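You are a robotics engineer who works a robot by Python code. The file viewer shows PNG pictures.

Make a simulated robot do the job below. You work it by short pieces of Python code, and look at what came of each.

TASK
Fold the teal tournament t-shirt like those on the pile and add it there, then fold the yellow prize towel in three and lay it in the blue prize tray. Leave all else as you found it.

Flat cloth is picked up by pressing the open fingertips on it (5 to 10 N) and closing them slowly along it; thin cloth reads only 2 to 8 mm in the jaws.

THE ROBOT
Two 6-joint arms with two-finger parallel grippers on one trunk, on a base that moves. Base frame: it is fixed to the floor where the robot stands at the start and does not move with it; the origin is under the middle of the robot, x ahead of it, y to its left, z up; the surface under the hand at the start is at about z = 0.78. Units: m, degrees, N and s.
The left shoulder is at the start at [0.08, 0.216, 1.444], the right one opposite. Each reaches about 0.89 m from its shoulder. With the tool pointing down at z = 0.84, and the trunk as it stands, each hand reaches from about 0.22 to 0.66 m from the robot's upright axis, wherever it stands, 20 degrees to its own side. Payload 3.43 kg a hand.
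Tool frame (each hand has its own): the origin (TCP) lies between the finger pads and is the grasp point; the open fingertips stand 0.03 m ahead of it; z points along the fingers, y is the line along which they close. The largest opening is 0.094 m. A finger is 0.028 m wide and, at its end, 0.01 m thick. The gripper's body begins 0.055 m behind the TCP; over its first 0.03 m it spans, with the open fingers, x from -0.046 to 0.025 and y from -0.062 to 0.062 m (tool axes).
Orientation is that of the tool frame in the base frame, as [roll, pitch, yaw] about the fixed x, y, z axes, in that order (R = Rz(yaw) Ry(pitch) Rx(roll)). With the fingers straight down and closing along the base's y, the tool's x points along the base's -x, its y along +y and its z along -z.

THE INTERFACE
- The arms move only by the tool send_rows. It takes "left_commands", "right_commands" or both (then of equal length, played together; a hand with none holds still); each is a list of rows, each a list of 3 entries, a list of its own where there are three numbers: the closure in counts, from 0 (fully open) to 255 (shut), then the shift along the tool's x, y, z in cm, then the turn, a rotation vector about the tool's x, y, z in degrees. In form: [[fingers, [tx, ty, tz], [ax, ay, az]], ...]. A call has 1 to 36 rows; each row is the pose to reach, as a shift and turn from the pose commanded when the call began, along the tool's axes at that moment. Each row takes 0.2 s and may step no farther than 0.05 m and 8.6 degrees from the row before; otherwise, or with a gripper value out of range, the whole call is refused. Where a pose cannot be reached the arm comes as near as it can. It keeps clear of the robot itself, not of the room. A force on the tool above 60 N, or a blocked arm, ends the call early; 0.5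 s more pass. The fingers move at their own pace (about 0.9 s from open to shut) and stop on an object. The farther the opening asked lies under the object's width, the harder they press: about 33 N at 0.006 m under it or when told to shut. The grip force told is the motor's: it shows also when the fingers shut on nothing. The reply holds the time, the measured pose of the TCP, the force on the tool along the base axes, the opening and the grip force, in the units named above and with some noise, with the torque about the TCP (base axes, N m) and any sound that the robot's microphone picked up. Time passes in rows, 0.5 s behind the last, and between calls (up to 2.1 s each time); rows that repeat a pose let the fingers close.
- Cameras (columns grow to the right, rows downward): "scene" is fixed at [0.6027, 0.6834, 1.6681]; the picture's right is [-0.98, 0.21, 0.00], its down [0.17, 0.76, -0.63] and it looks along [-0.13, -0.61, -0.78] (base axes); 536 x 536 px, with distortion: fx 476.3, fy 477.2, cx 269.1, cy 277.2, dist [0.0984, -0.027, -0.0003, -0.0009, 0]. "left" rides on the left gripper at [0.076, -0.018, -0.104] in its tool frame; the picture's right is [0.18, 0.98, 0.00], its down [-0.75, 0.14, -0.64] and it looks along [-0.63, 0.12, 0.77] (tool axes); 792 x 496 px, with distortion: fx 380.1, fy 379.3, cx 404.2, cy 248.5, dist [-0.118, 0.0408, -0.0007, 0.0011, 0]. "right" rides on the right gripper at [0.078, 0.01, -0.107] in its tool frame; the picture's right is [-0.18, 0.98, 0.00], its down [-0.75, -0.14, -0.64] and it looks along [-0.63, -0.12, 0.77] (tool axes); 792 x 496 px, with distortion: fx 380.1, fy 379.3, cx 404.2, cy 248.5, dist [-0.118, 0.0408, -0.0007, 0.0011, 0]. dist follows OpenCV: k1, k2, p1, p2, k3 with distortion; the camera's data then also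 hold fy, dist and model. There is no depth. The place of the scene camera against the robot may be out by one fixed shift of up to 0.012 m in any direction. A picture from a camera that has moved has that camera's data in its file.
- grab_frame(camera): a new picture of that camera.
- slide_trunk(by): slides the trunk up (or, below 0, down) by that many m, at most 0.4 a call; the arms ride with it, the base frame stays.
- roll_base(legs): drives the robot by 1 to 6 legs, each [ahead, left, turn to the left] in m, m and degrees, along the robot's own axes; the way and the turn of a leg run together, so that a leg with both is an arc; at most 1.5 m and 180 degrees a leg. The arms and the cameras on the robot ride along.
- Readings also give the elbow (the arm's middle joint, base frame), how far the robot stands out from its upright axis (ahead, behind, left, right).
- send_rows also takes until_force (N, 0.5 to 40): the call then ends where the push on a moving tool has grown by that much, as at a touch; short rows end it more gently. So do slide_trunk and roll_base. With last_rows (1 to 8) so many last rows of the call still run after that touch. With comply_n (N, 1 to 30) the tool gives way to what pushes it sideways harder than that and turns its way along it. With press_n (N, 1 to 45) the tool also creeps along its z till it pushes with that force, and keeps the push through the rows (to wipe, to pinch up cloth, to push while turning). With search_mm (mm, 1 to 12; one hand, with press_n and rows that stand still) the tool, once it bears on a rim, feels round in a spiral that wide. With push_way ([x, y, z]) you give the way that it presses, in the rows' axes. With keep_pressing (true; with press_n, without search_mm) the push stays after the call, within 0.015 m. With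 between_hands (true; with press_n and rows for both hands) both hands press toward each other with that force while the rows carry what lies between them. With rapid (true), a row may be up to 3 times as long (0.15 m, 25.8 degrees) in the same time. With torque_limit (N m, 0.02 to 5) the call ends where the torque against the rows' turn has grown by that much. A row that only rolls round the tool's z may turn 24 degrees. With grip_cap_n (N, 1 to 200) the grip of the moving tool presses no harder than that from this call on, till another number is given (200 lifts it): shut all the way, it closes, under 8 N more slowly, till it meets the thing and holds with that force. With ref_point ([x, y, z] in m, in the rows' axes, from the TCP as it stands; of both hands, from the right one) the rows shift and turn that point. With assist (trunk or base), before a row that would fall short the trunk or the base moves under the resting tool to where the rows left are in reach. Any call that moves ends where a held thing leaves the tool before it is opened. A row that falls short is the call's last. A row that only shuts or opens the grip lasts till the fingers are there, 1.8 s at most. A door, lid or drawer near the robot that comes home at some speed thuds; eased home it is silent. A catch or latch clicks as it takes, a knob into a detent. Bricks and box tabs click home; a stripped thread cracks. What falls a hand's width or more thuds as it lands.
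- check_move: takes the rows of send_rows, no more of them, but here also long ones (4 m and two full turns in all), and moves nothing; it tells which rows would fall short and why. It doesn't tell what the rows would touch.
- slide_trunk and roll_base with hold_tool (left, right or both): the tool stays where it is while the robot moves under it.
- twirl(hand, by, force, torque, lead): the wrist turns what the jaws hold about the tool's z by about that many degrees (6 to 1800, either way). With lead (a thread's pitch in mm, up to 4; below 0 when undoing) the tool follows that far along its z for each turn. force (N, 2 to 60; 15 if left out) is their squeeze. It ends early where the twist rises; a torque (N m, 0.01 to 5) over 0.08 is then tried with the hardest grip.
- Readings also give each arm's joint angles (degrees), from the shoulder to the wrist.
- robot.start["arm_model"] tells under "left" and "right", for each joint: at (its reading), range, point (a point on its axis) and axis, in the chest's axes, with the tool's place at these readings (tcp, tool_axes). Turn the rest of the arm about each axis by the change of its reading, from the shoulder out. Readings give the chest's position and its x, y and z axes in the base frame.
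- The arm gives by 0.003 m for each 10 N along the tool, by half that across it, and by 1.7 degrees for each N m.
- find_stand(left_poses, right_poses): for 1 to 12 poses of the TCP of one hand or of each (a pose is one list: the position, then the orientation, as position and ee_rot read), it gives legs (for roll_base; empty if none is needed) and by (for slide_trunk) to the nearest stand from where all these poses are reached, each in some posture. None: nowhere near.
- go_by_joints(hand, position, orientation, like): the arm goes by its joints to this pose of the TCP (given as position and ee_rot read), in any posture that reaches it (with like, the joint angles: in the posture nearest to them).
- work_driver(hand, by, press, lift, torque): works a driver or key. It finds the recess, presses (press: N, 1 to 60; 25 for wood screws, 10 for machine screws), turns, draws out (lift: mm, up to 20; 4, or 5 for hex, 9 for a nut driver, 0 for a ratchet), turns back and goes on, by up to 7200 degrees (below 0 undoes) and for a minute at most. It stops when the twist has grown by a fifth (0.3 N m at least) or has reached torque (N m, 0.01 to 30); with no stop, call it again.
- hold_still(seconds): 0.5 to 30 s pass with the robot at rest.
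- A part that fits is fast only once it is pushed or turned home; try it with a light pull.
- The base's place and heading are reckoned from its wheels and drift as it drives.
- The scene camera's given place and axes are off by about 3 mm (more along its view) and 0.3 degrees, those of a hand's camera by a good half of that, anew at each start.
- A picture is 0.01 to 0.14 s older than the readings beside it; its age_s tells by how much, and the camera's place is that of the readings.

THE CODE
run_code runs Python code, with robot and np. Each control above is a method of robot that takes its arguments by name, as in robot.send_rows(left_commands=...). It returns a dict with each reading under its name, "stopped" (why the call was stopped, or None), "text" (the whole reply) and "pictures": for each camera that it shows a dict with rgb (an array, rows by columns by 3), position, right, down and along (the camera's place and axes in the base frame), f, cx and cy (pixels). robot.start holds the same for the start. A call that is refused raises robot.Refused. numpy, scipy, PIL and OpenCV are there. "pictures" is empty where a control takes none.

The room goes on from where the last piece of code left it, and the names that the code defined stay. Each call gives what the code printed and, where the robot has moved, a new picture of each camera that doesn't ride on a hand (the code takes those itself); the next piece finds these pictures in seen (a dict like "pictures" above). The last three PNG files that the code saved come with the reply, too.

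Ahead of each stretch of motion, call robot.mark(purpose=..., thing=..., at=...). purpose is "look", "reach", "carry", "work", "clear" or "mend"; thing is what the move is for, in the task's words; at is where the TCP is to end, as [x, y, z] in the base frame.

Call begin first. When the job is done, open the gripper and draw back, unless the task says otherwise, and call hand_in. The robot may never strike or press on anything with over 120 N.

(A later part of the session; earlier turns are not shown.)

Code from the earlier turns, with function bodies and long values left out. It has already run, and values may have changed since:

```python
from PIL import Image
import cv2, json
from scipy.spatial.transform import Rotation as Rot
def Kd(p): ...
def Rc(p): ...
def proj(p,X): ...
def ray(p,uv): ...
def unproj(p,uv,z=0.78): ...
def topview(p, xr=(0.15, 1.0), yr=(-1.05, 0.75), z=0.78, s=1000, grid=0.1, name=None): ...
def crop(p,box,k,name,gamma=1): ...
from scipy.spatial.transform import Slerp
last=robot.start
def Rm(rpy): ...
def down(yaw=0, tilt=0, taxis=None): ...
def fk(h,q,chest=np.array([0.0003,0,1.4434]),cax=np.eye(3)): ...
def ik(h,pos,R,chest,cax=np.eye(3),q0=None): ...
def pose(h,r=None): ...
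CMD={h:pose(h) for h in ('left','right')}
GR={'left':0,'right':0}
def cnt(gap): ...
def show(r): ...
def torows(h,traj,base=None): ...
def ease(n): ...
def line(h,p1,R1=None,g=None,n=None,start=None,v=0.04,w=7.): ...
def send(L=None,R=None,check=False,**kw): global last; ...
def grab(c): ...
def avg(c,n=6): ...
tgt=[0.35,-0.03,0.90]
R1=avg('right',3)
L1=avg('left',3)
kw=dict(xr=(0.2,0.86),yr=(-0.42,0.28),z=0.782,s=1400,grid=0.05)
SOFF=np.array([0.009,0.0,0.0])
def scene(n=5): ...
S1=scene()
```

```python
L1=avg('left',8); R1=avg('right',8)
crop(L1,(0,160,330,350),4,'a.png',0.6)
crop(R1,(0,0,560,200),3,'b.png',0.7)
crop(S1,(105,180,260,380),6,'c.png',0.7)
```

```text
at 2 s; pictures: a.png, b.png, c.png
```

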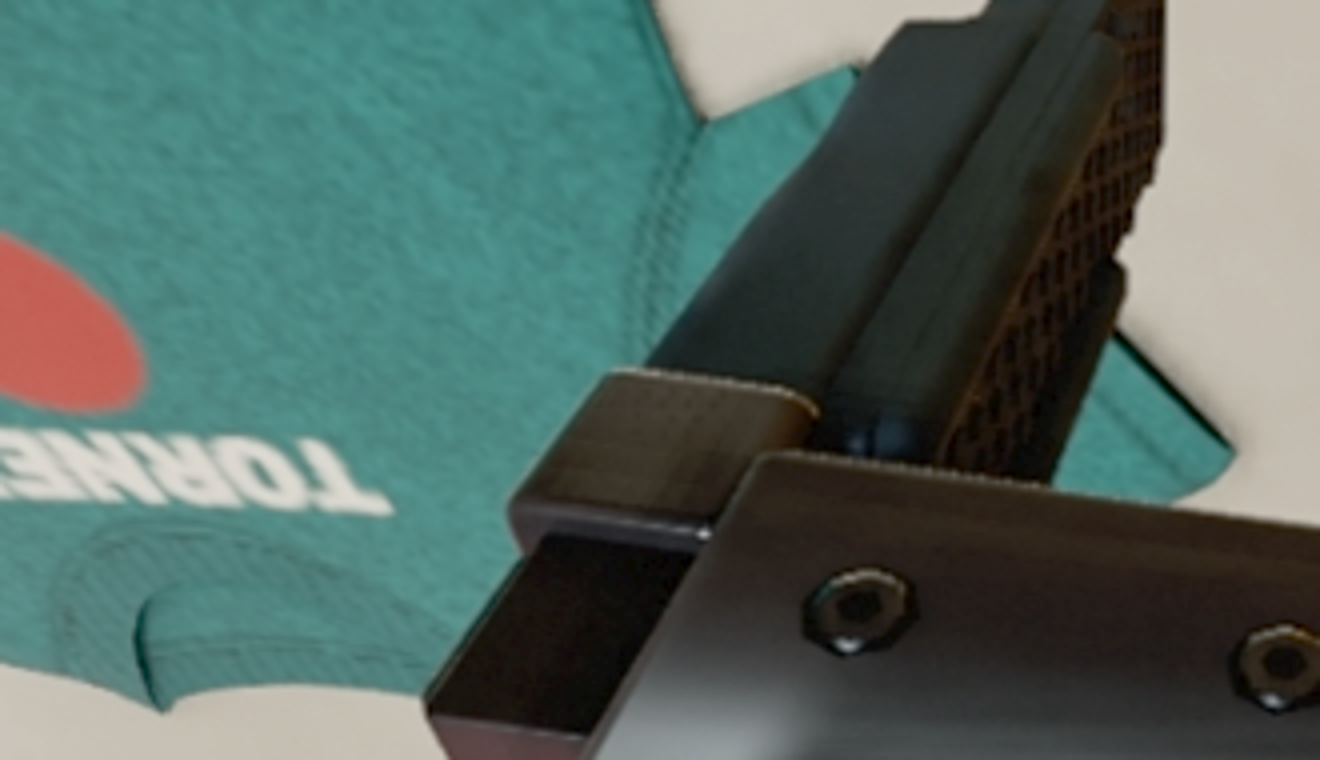

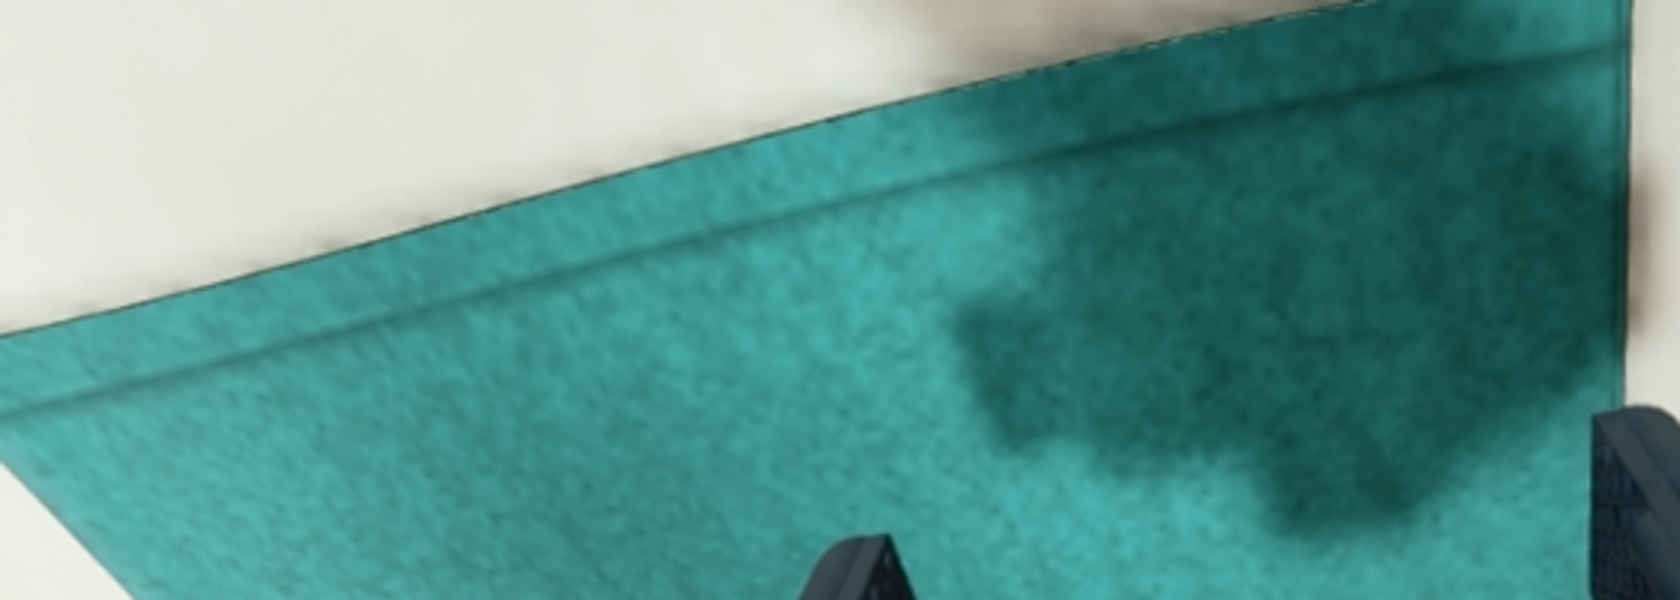

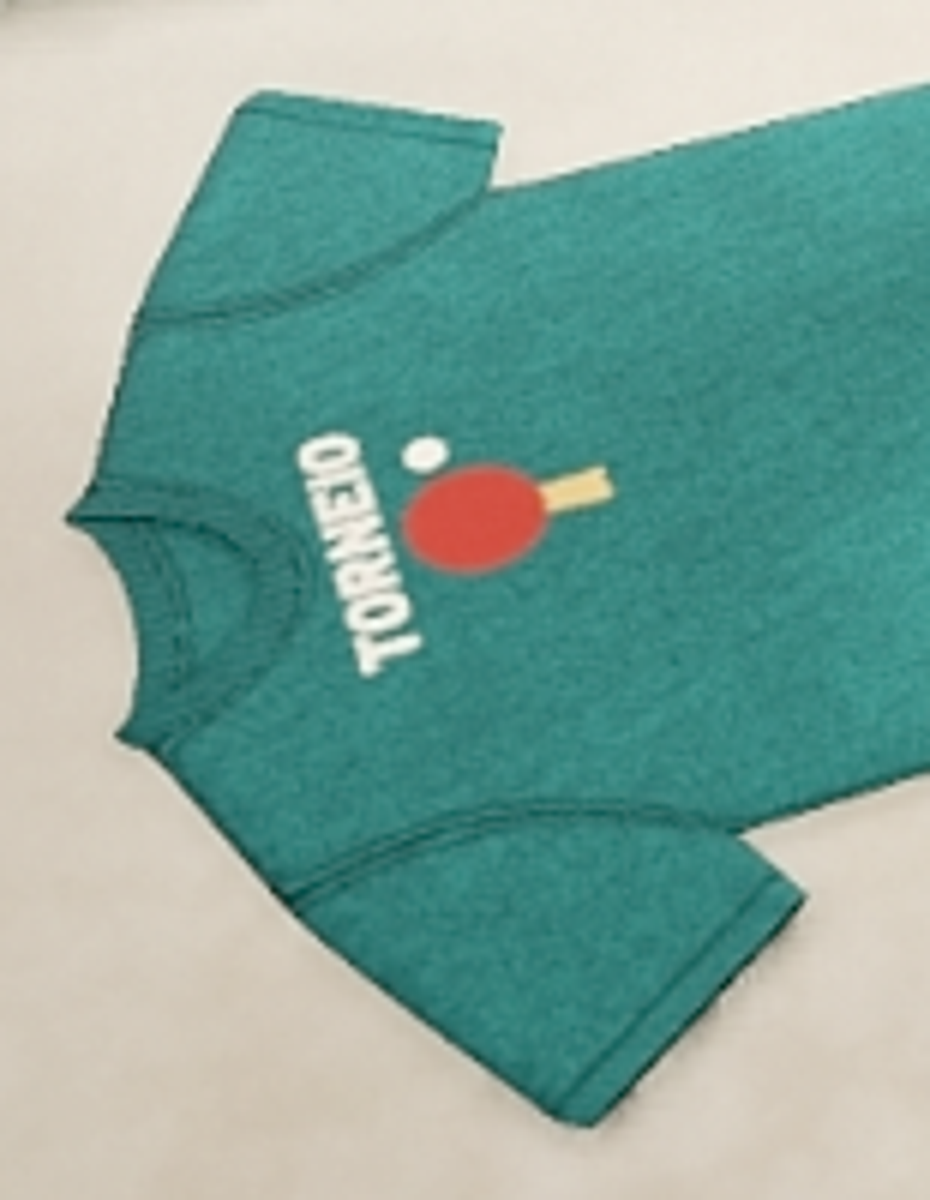

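```python
TH=8.5
E1=np.array([np.cos(np.radians(TH)),np.sin(np.radians(TH)),0]); E2=np.array([-E1[1],E1[0],0]); EZ=np.array([0,0,1.])
def W(d,l,z): return d*E1+l*E2+z*EZ
def DL(p): p=np.atleast_2d(p); return np.c_[p@E1,p@E2,p[:,2]].squeeze()
def chestof(d,l,hd,dz):
    a=np.radians(TH+hd); return W(d,l,1.4434+dz), np.array([[np.cos(a),np.sin(a),0],[-np.sin(a),np.cos(a),0],[0,0,1]])
def test(h,p,R,st,lab=''):
    ch,ax=chestof(*st); q,e,pts=ik(h,p,R,ch,ax); print(lab,h,DL(p),q.round(0),'err %.3f'%e,'elb',DL(pts[3]),'wr',DL(pts[5])); return pts
for nm,p in [('collar L',(0.797,-0.011)),('collar R',(0.814,-0.125)),('hem R',(0.337,-0.323)),('hem L',(0.285,0.039)),('pit L',(0.576,0.082)),('pit R',(0.628,-0.281)),('slv R',(0.723,-0.366)),('slv R2',(0.618,-0.324)),('seam R',(0.783,-0.232))]:
    print(nm,DL(np.array([*p,0])))
st=(0.04,-0.19,-25,-0.1)
test('left',W(0.735,-0.283,0.812),down(TH),st)
test('right',W(0.312,-0.283,0.812),down(TH),st)
# lift with turn
for s in np.linspace(0,1,6):
    ang=65*s; mid=np.array([0.5235+0.09*s,-0.283-0.15*s]); z=0.812+0.38*s
    dv=0.2115*np.array([np.cos(np.radians(ang)),np.sin(np.radians(ang))])
    for h,sg in (('left',1),('right',-1)):
        test(h,W(*(mid+sg*dv),z),down(TH+ang,40*s,TH+ang-90),st,'%.1f'%s)
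```

```text
collar L [ 0.787 -0.129  0.   ]
collar R [ 0.787 -0.244  0.   ]
hem R [ 0.286 -0.369  0.   ]
hem L [ 0.288 -0.004  0.   ]
pit L [ 0.582 -0.004  0.   ]
pit R [ 0.58  -0.371  0.   ]
slv R [ 0.661 -0.469  0.   ]
slv R2 [ 0.563 -0.412  0.   ]
seam R [ 0.74  -0.345  0.   ]
 left [ 0.735 -0.283  0.812] [ -1.  46.   0.  32.  -0. -78.  26.] err 0.000 elb [ 0.462 -0.152  1.118] wr [ 0.735 -0.283  1.017]
 right [ 0.312 -0.283  0.812] [ -50.   -5.    0.  109.    0. -103.   25.] err 0.000 elb [ 0.024 -0.418  0.979] wr [ 0.312 -0.283  1.017]
0.0 left [ 0.735 -0.283  0.812] [ -1.  46.   0.  32.  -0. -78.  26.] err 0.000 elb [ 0.462 -0.152  1.118] wr [ 0.735 -0.283  1.017]
0.0 right [ 0.312 -0.283  0.812] [ -50.   -5.    0.  109.    0. -103.   25.] err 0.000 elb [ 0.024 -0.418  0.979] wr [ 0.312 -0.283  1.017]
0.2 left [ 0.748 -0.265  0.888] [  4.  39.   0.  58.   7. -93.  35.] err 0.000 elb [ 0.443 -0.122  1.086] wr [ 0.741 -0.238  1.091]
0.2 right [ 0.335 -0.361  0.888] [ -41.   -4.    0.  120.   -9. -115.   -1.] err 0.006 elb [ 0.034 -0.415  0.98 ] wr [ 0.324 -0.334  1.088]
0.4 left [ 0.75  -0.25   0.964] [   7.   36.    0.   77.   12. -101.   48.] err 0.000 elb [ 0.433 -0.104  1.071] wr [ 0.725 -0.199  1.161]
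0.4 right [ 0.369 -0.436  0.964] [ -31.   -1.    0.  128.  -18. -115.  -30.] err 0.024 elb [ 0.053 -0.416  0.981] wr [ 0.326 -0.387  1.145]
0.6 left [ 0.742 -0.24   1.04 ] [   8.   34.    0.   93.   14. -107.   62.] err 0.000 elb [ 0.426 -0.096  1.064] wr [ 0.689 -0.175  1.227]
0.6 right [ 0.413 -0.506  1.04 ] [ -22.    8.    0.  131.  -21. -115.  -56.] err 0.024 elb [ 0.11  -0.424  0.99 ] wr [ 0.345 -0.438  1.207]
0.8 left [ 0.726 -0.236  1.116] [   7.   34.    0.  108.   11. -111.   77.] err 0.000 elb [ 0.425 -0.1    1.064] wr [ 0.64  -0.169  1.29 ]
0.8 right [ 0.465 -0.57   1.116] [ -12.   21.    0.  128.  -15. -115.  -76.] err 0.017 elb [ 0.184 -0.456  1.02 ] wr [ 0.372 -0.499  1.274]
1.0 left [ 0.703 -0.241  1.192] [   3.   36.    0.  119.    2. -115.   89.] err 0.002 elb [ 0.43  -0.122  1.074] wr [ 0.583 -0.185  1.347]
1.0 right [ 0.524 -0.625  1.192] [  -4.   36.    0.  119.   -3. -115.  -88.] err 0.002 elb [ 0.25  -0.508  1.074] wr [ 0.404 -0.569  1.347]
at 2 s; pictures: none, as the robot has not moved
```

```python
def sync(r):
    global last
    last=r
    for h in ('left','right'): CMD[h]=pose(h)
    show(r); return r
def leg(d,l,hd):
    x,y,a=last['robot x, y, heading']; T=W(d,l,0)[:2]-np.array([x,y]); phi=TH+hd-a
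    b=np.radians(-a-phi/2); v=np.array([[np.cos(b),-np.sin(b)],[np.sin(b),np.cos(b)]])@T
    if abs(phi)>1e-3: v*=np.radians(phi/2)/np.sin(np.radians(phi/2))
    return [float(v[0]),float(v[1]),float(phi)]
PL=W(0.738,-0.2835,0.812); PR=W(0.312,-0.2835,0.812)
robot.mark(purpose='reach',thing='teal tournament t-shirt',at=[float(v) for v in PL])
lg=leg(0.04,-0.19,-25); print(lg)
sync(robot.roll_base(legs=[lg]))
G0=cnt(0.066)
n=7
TL=line('left',PL+[0,0,0.118],down(TH),G0,n=n); TR=line('right',PR+[0,0,0.118],down(TH),G0,n=n)
send(TL,TR,check=True)
```

```text
[0.0924937935328278, -0.1680871707817206, -16.8]
t 4.1 stopped None
  left [0.5896, -0.0734, 0.9252] [-179.8, 0.1, 163.1] F [0.7, 0.4, 1.2] gap 0.094 gf 0.1 elb [0.28, -0.01, 1.0871]
  right [0.3923, -0.3051, 0.9004] [-179.7, 0.1, 171.2] F [0.4, -1.0, 0.4] gap 0.094 gf 0.0 elb [0.089, -0.404, 1.079]
  base [0.0641, -0.1755, -16.8] chest [0.0665, -0.1725, 1.4434]
every row is in reach
at 4 s; pictures: scene
```

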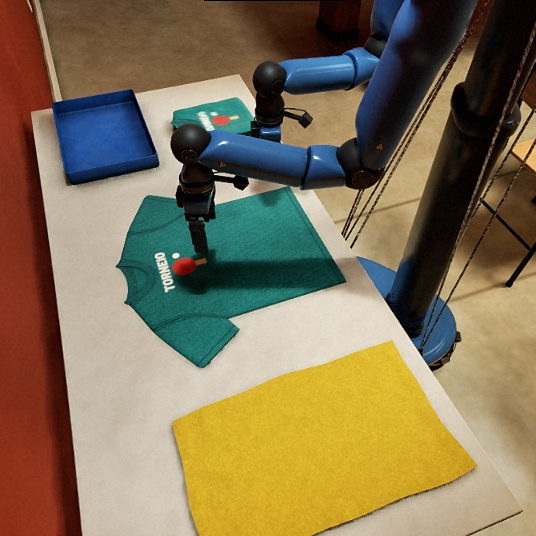

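```python
S2=scene()
send(TL,TR)
def tv(p,dr,lr,z=0.785,s=1400,grid=0.05,name=None,pts=(),gamma=1.0):
    # top view in table axes: up=+d, left=+l
    H=int((dr[1]-dr[0])*s); Wd=int((lr[1]-lr[0])*s)
    ds=dr[1]-(np.arange(H)+.5)/s; ls=lr[1]-(np.arange(Wd)+.5)/s
    D,Lm=np.meshgrid(ds,ls,indexing='ij')
    X=D.ravel()[:,None]*E1+Lm.ravel()[:,None]*E2+z*EZ
    uv=proj(p,X).astype(np.float32)
    im=cv2.remap(p['rgb'],uv[:,0].reshape(H,Wd),uv[:,1].reshape(H,Wd),cv2.INTER_CUBIC)
    im=np.ascontiguousarray((255*(im/255.)**gamma).astype(np.uint8)); ov=im.copy()
    if grid:
        for x in np.arange(np.ceil(dr[0]/grid)*grid,dr[1],grid):
            r=int((dr[1]-x)*s); cv2.line(ov,(0,r),(Wd,r),(255,255,255),1)
            for q in(im,ov): cv2.putText(q,'%.2f'%x,(2,r-2),0,0.42,(255,0,255),1)
        for y in np.arange(np.ceil(lr[0]/grid)*grid,lr[1],grid):
            c=int((lr[1]-y)*s); cv2.line(ov,(c,0),(c,H),(255,255,255),1)
            for q in(im,ov): cv2.putText(q,'%.2f'%y,(c+2,12),0,0.42,(255,0,255),1)
        im=cv2.addWeighted(im,0.75,ov,0.25,0)
    for d,l in pts: cv2.drawMarker(im,(int((lr[1]-l)*s),int((dr[1]-d)*s)),(255,0,0),cv2.MARKER_CROSS,14,1)
    if name: Image.fromarray(im).save(name)
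    return im
L2=avg('left',3); R2=avg('right',3)
pts=[(0.787,-0.129),(0.787,-0.244),(0.286,-0.369),(0.288,-0.004),(0.661,-0.469),(0.738,-0.2835),(0.312,-0.2835)]
a=tv(L2,(0.6,0.86),(-0.5,-0.05),s=2000,pts=pts); b=tv(R2,(0.2,0.46),(-0.5,-0.05),s=2000,pts=pts)
Image.fromarray(np.vstack([a,b])).save('a.png')
tv(S2,(0.15,0.95),(-1.0,0.6),s=1000,grid=0.1,name='b.png',pts=pts)
```

```text
t 6.0 stopped None
  left [0.7721, -0.1751, 0.9297] [179.8, 0.1, -171.5] F [-1.9, -0.2, 0.0] gap 0.0661 gf 0.1 elb [0.478, -0.082, 1.216]
  right [0.351, -0.2375, 0.9296] [179.9, 0.1, -171.6] F [1.3, -0.8, 0.9] gap 0.0661 gf 0.0 elb [0.084, -0.406, 1.079]
  base [0.0658, -0.1791, -16.9] chest [0.067, -0.1776, 1.4434]
   ["left joints allow a turn about the tool's z of: [190.0, -140.0]", "right joints allow a turn about the tool's z of: [140.0, -190.0]"]
at 6 s; pictures: scene, a.png, b.png
```

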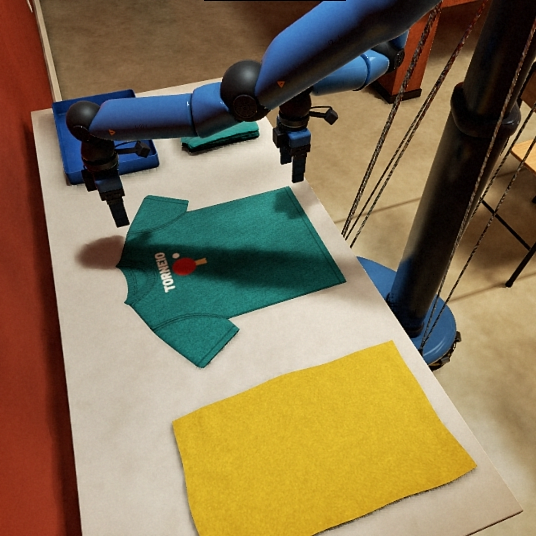

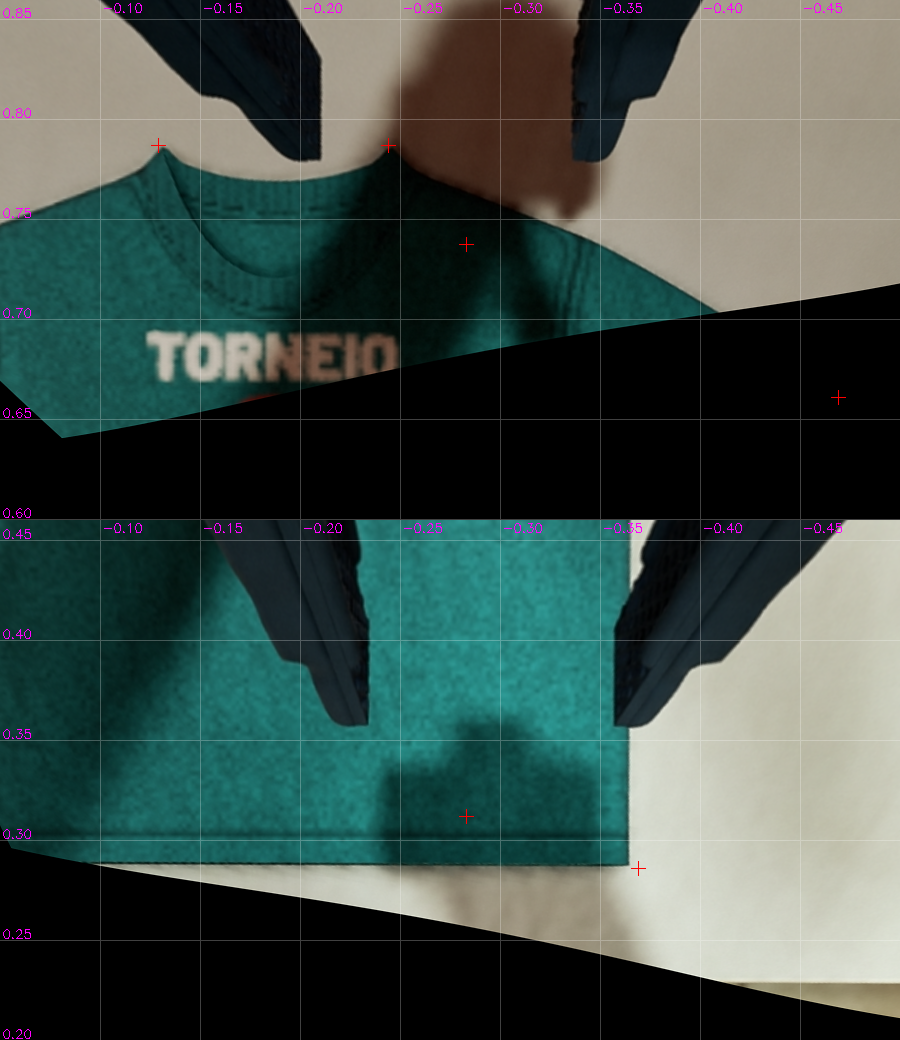

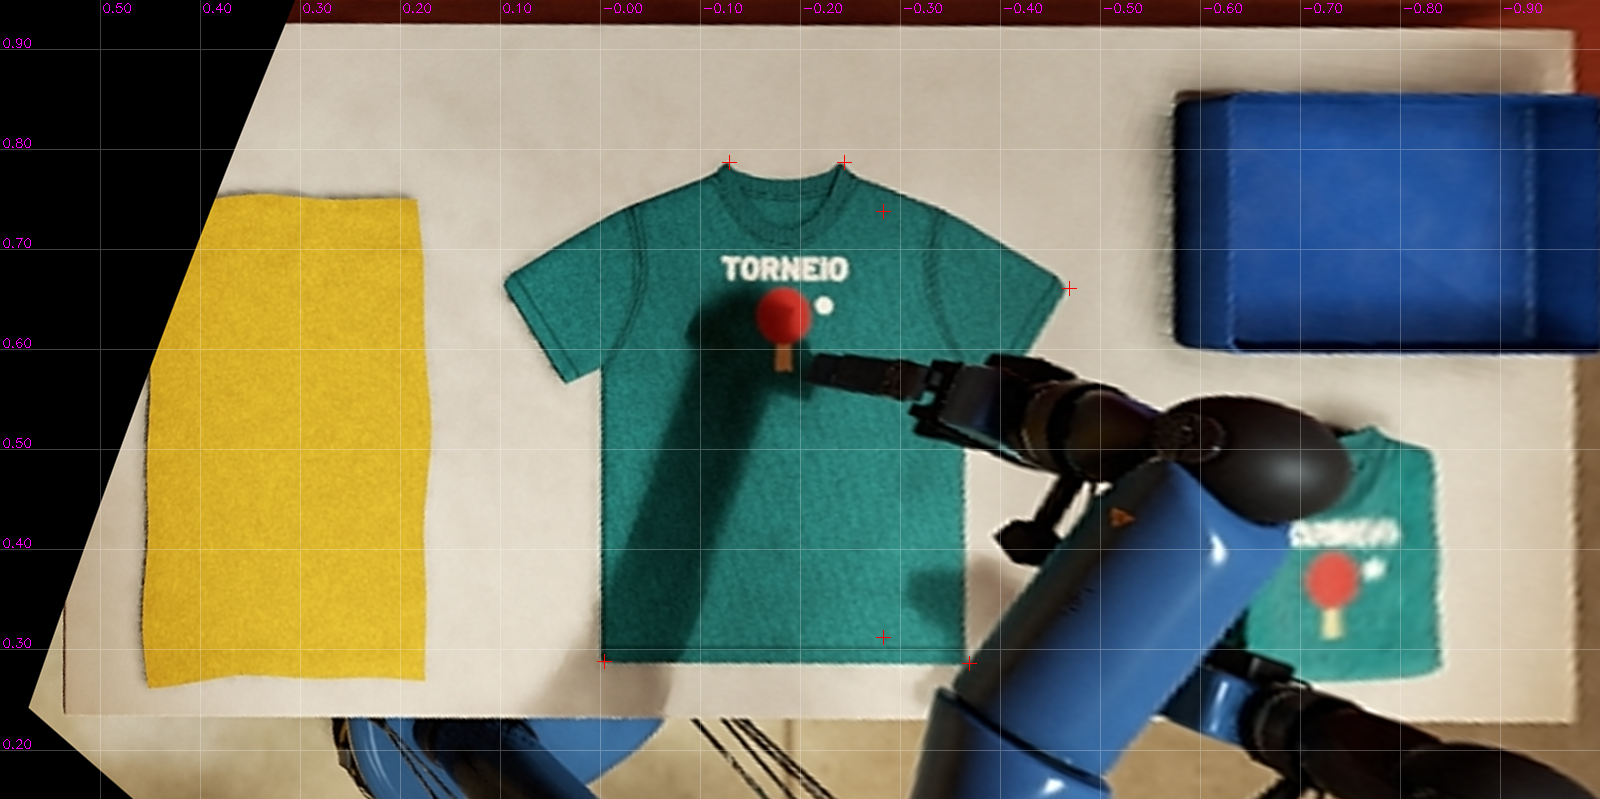

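```python
PL=W(0.733,-0.285,0.817); PR=W(0.309,-0.280,0.817)
robot.mark(purpose='reach',thing='teal tournament t-shirt',at=[float(v) for v in PL])
sync(robot.slide_trunk(by=-0.1))
r=send(line('left',PL,down(TH),n=3),line('right',PR,down(TH),n=3))
```

```text
t 7.8 stopped None
  left [0.7723, -0.1752, 0.8303] [179.8, 0.1, -171.5] F [-1.5, -0.7, -0.3] gap 0.0661 gf 0.1 elb [0.478, -0.082, 1.117]
  right [0.351, -0.2379, 0.8302] [179.8, 0.1, -171.6] F [-0.1, 0.2, 1.2] gap 0.0661 gf 0.0 elb [0.084, -0.406, 0.98]
  base [0.0658, -0.1791, -16.9] chest [0.0671, -0.178, 1.3438]
t 9.5 stopped None
  left [0.7673, -0.1733, 0.8163] [179.8, 0.1, -171.5] F [-0.4, -0.8, 1.0] gap 0.0661 gf 0.1 elb [0.475, -0.081, 1.113]
  right [0.3471, -0.2306, 0.8172] [179.8, 0.1, -171.6] F [-0.2, -0.6, 0.7] gap 0.0661 gf 0.1 elb [0.083, -0.406, 0.98]
  base [0.0658, -0.1791, -16.9] chest [0.0674, -0.1782, 1.3438]
   ["left joints allow a turn about the tool's z of: [190.0, -140.0]", "right joints allow a turn about the tool's z of: [140.0, -190.0]"]
at 10 s; pictures: scene
```

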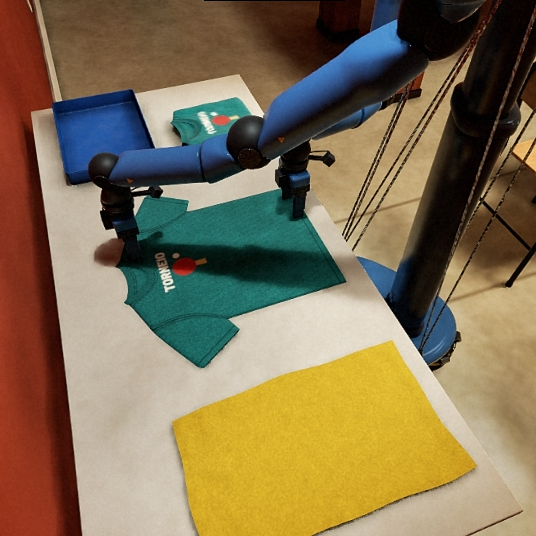

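```python
def pinch(hands,f=7,npress=6,nclose=11,**kw):
    T={}
    for h in hands:
        p,R=CMD[h]; g=GR[h]
        T[h]=[(p,R,g)]*npress+[(p,R,int(round(g+(255-g)*(i+1)/nclose))) for i in range(nclose)]+[(p,R,255)]*2
    return send(T.get('left'),T.get('right'),press_n=f,**kw)
def hands(name='h.png',gamma=0.7):
    global LL,RR
    LL=grab('left'); RR=grab('right')
    Image.fromarray((255*(np.hstack([LL['rgb'],RR['rgb']])/255.)**gamma).astype(np.uint8)).save(name)
robot.mark(purpose='reach',thing='teal tournament t-shirt',at=[float(v) for v in PL])
r=pinch(['left','right'])
hands()
```

```text
t 17.7 stopped None
  left [0.7672, -0.1733, 0.8125] [179.9, 0.2, -171.5] F [-1.9, 0.3, 6.9] gap 0.0043 gf 32.9 elb [0.478, -0.082, 1.118]
  right [0.3467, -0.2301, 0.8128] [-179.9, 0.0, -171.4] F [0.4, -1.0, 7.6] gap 0.0046 gf 33.1 elb [0.084, -0.406, 0.98]
  base [0.0658, -0.1791, -16.9] chest [0.0657, -0.1781, 1.3438]
   ["left joints allow a turn about the tool's z of: [190.0, -140.0]", "right joints allow a turn about the tool's z of: [140.0, -190.0]"]
at 18 s; pictures: scene, h.png
```

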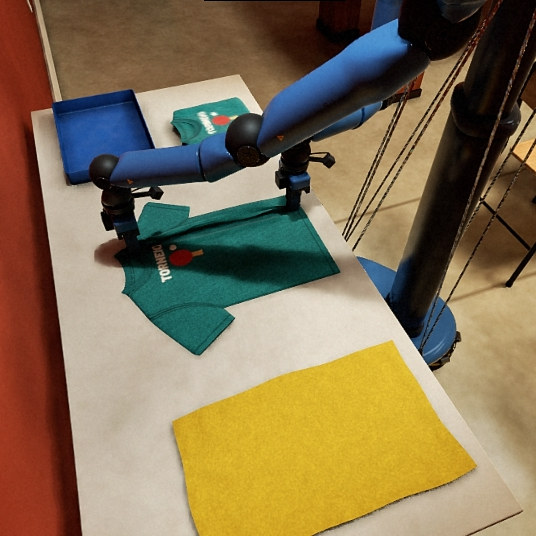

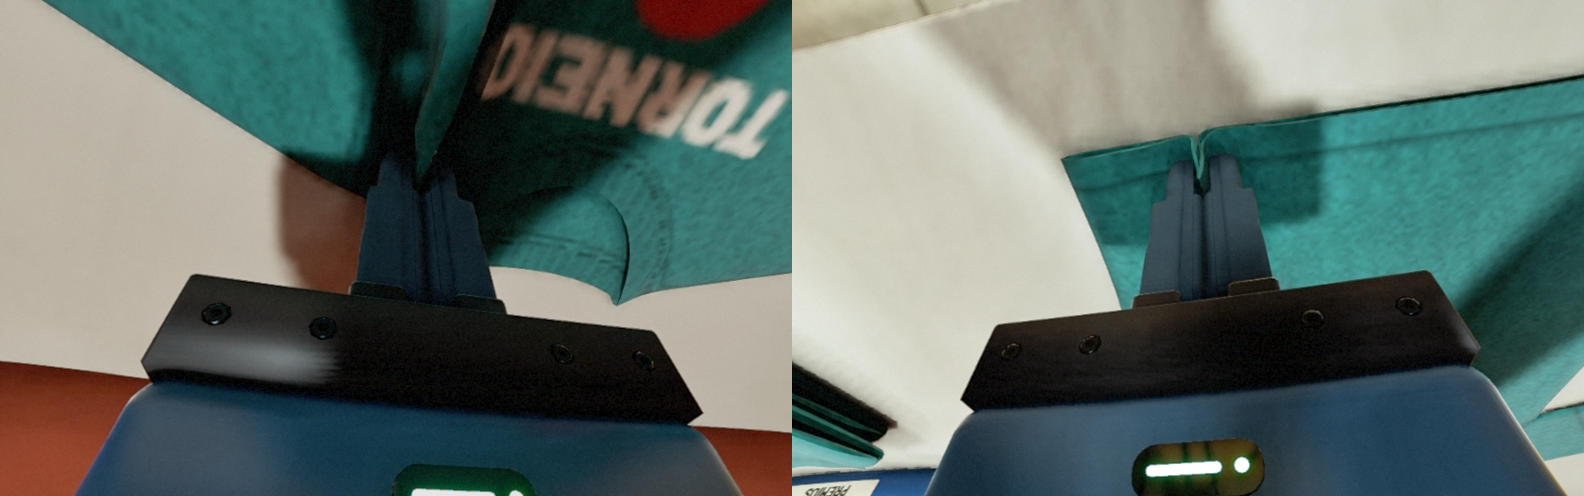

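```python
RR=avg('right',6)
crop(RR,(250,90,560,230),5,'a.png',0.6)
crop(RR,(0,340,200,496),6,'b.png',0.5)
```

```text
at 18 s; pictures: a.png, b.png
```

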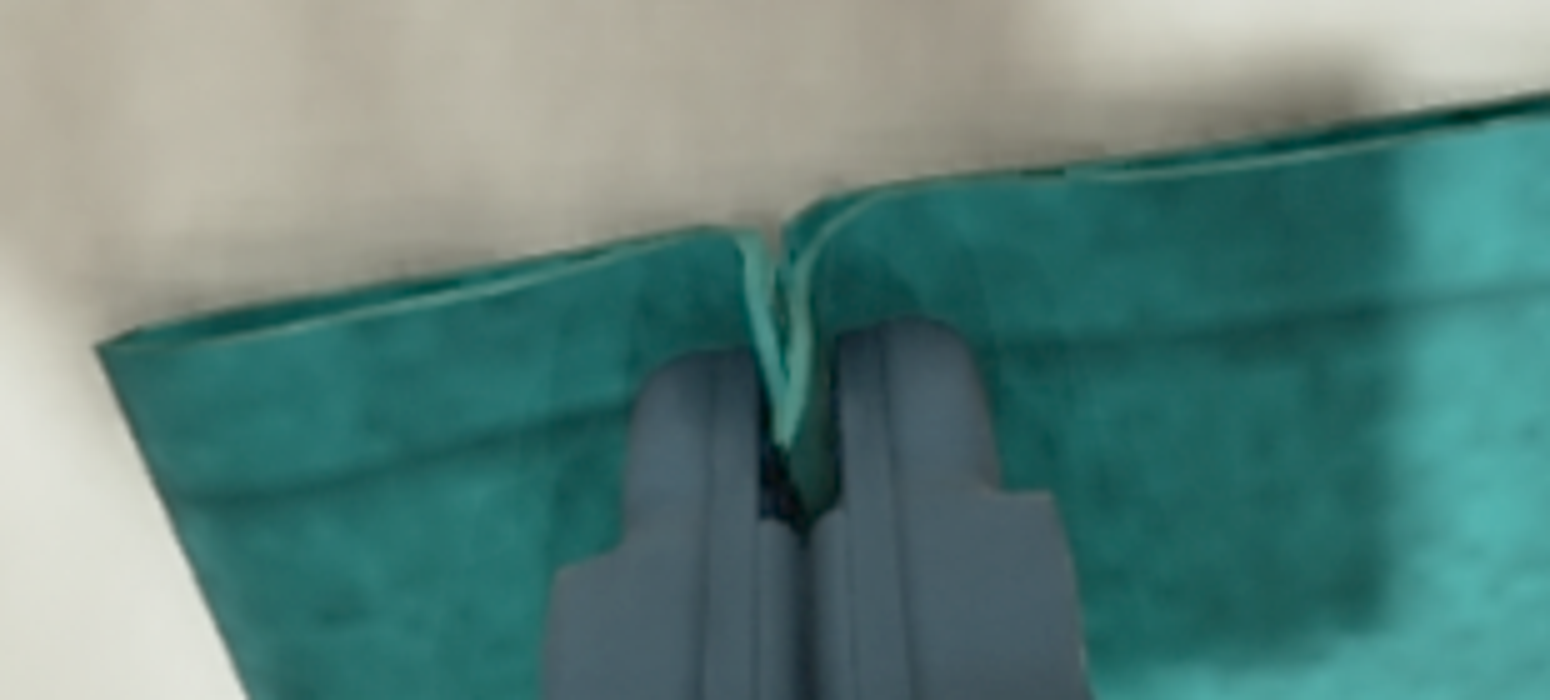

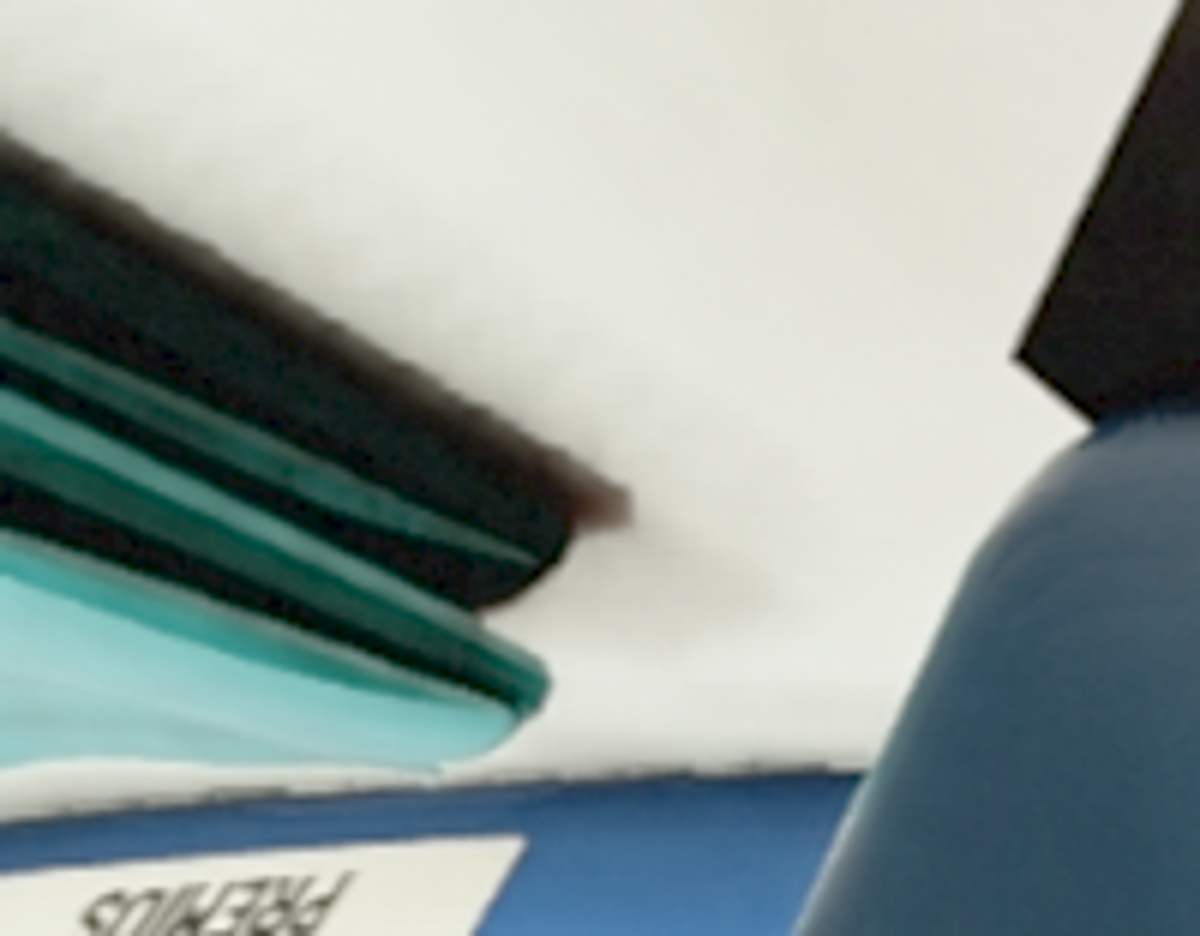

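```python
robot.mark(purpose='work',thing='teal tournament t-shirt',at=[float(v) for v in CMD['left'][0]+[0,0,0.15]])
sync(robot.slide_trunk(by=0.15))
hands()
pl,pr=CMD['left'][0],CMD['right'][0]; print(DL(pl),DL(pr),np.linalg.norm(pl-pr))
HALF=0.2125
m0=DL((pl+pr)/2)
def swing(n=16):
    TL=[];TR=[]
    for s in ease(n):
        ang=65*s; mid=m0[:2]+(np.array([0.625,-0.465])-m0[:2])*s; z=m0[2]+(1.20-m0[2])*(1-(1-s)**1.8)
        dv=HALF*np.array([np.cos(np.radians(ang)),np.sin(np.radians(ang))])
        R=down(TH+ang,35*s,TH+ang-90)
        TL.append((W(*(mid+dv),z),R,255)); TR.append((W(*(mid-dv),z),R,255))
    return TL,TR
TL,TR=swing()
send(TL,TR,check=True)
st=(0.039,-0.187,-25.4,0.05)
for i in (3,7,11,15):
    test('left',TL[i][0],TL[i][1],st); test('right',TR[i][0],TR[i][1],st)
```

```text
t 20.1 stopped None
  left [0.767, -0.1725, 0.9577] [179.8, 0.0, -171.5] F [-1.1, -1.1, 0.2] gap 0.0043 gf 32.8 elb [0.479, -0.082, 1.267]
  right [0.3467, -0.2306, 0.9594] [-179.9, -0.1, -171.4] F [1.2, -0.2, 0.5] gap 0.0046 gf 33.4 elb [0.083, -0.407, 1.129]
  base [0.0658, -0.1791, -16.9] chest [0.0677, -0.1782, 1.493]
[ 0.733 -0.284  0.958] [ 0.309 -0.279  0.959] 0.4243001178411338
right hand would fall short: row 4, 5, 6, 7, 8, 9, 10 (row 4: joint 5 at its end (1 is at the shoulder); short by 0.013 m and 2.0 degrees; another posture of the arm reaches the last pose; with assist the robot looks for a place from which the rows are in reach)
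 left [ 0.749 -0.271  1.038] [  3.  40.   0.  56.   6. -93.  36.] err 0.000 elb [ 0.447 -0.126  1.242] wr [ 0.743 -0.246  1.241]
 right [ 0.334 -0.365  1.038] [ -39.   -4.    0.  120.   -8. -115.   -3.] err 0.006 elb [ 0.032 -0.413  1.13 ] wr [ 0.324 -0.342  1.238]
 left [ 0.752 -0.259  1.131] [   6.   36.    0.   79.   11. -101.   55.] err 0.000 elb [ 0.434 -0.107  1.223] wr [ 0.719 -0.207  1.326]
 right [ 0.394 -0.487  1.131] [ -22.    4.    0.  126.  -16. -115.  -45.] err 0.017 elb [ 0.083 -0.42   1.135] wr [ 0.348 -0.434  1.314]
 left [ 0.735 -0.261  1.187] [   4.   30.    0.   98.    8. -101.   77.] err 0.000 elb [ 0.405 -0.104  1.2  ] wr [ 0.659 -0.202  1.368]
 right [ 0.474 -0.596  1.187] [  -8.   19.    0.  118.  -10. -110.  -75.] err 0.000 elb [ 0.164 -0.462  1.163] wr [ 0.398 -0.537  1.368]
 left [ 0.715 -0.272  1.2  ] [ -0.  25.   0. 107.  -1. -97.  91.] err 0.000 elb [ 0.374 -0.109  1.182] wr [ 0.608 -0.223  1.368]
 right [ 0.535 -0.658  1.2  ] [ -0.  26.   0. 106.   0. -97. -90.] err 0.000 elb [ 0.192 -0.497  1.184] wr [ 0.429 -0.608  1.368]
at 21 s; pictures: scene, h.png
```

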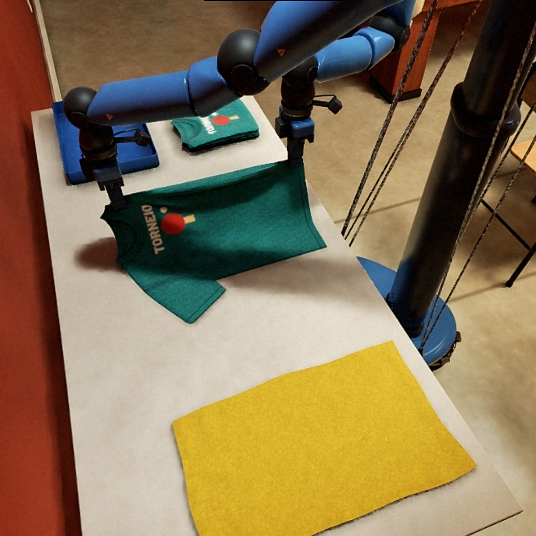

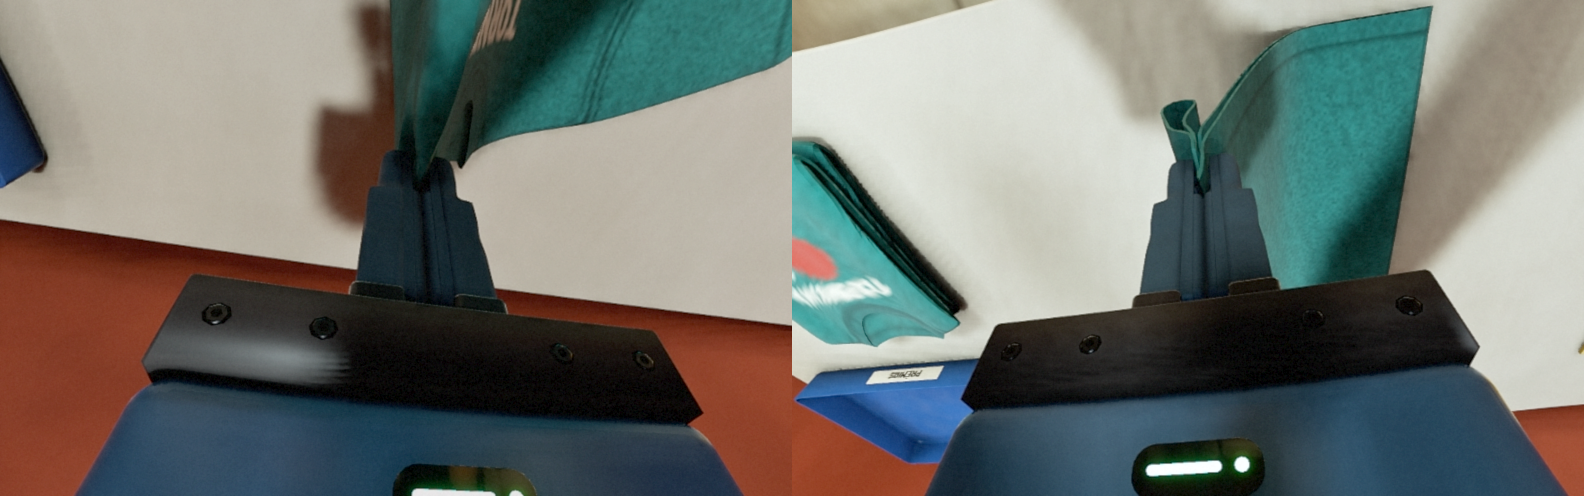

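```python
Rpile=avg('right',4)
def swing(n=16):
    TL=[];TR=[]
    for s in ease(n):
        ang=65*s; mid=m0[:2]+(np.array([0.625,-0.465])-m0[:2])*s; z=m0[2]+(1.20-m0[2])*(1-(1-s)**1.15)
        dv=HALF*np.array([np.cos(np.radians(ang)),np.sin(np.radians(ang))])
        R=down(TH+ang,35*(1-(1-s)**1.3),TH+ang-90)
        TL.append((W(*(mid+dv),z),R,255)); TR.append((W(*(mid-dv),z),R,255))
    return TL,TR
TL,TR=swing()
c=send(TL,TR,check=True)
if 'every row' in c['text']:
    robot.mark(purpose='work',thing='teal tournament t-shirt',at=[float(v) for v in TL[-1][0]])
    send(TL,TR)
    hands()
```

```text
every row is in reach
t 24.6 stopped None
  left [0.7474, -0.1626, 1.201] [-145.1, -0.2, -106.5] F [-0.3, -1.3, 1.5] gap 0.0043 gf 33.2 elb [0.387, -0.052, 1.182]
  right [0.6267, -0.5722, 1.2001] [-145.2, -0.1, -106.6] F [0.2, 1.2, -1.1] gap 0.0043 gf 32.9 elb [0.265, -0.463, 1.1841]
  base [0.0658, -0.1791, -16.9] chest [0.0675, -0.1779, 1.4931]
   ["left joints allow a turn about the tool's z of: [260.0, -80.0]", "right joints allow a turn about the tool's z of: [260.0, -80.0]"]
at 25 s; pictures: scene, h.png
```

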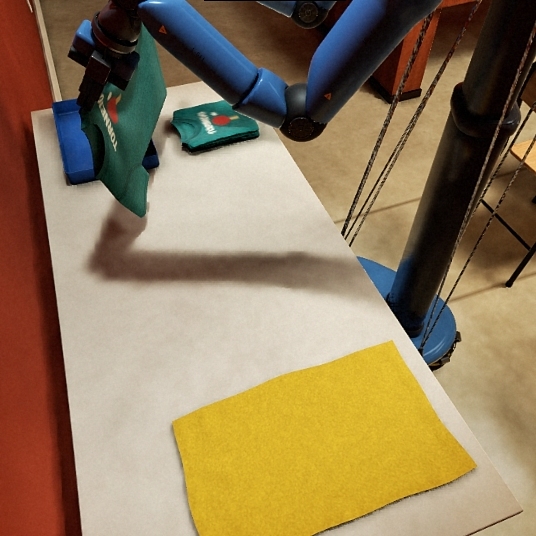

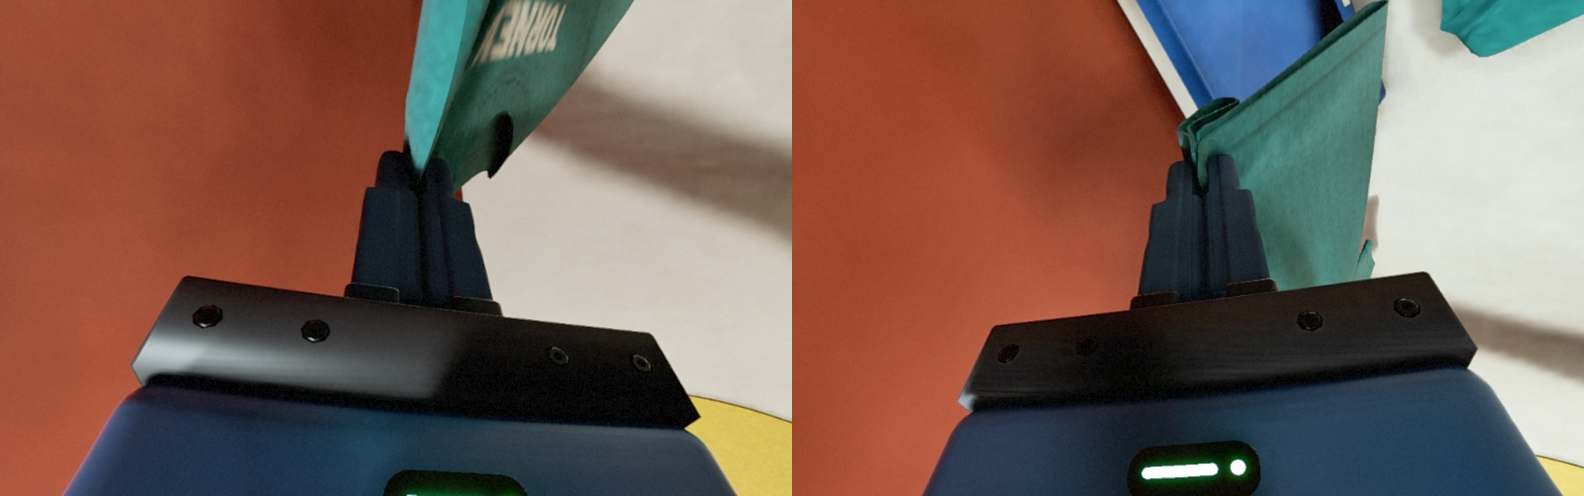

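```python
S3=scene(8)
robot.mark(purpose='work',thing='teal tournament t-shirt',at=[float(v) for v in W(0.69,0.02,1.2)])
sync(robot.roll_base(legs=[[0,0,TH+16.9]]))
print(DL(CMD['left'][0]),DL(CMD['right'][0]))
hands()
S=scene(); crop(S,(0,0,300,330),3,'a.png',0.7)
```

```text
t 28.0 stopped None
  left [0.6746, 0.129, 1.201] [-145.1, -0.1, -81.0] F [-0.8, -1.9, 1.5] gap 0.0043 gf 32.9 elb [0.301, 0.075, 1.182]
  right [0.7425, -0.2926, 1.1998] [-145.1, 0.0, -81.0] F [-0.3, 2.2, -0.9] gap 0.0043 gf 32.7 elb [0.368, -0.35, 1.184]
  base [0.0654, -0.1729, 8.7] chest [0.0682, -0.1789, 1.4931]
[0.686 0.028 1.201] [ 0.691 -0.399  1.2  ]
at 30 s; pictures: scene, h.png, a.png
```

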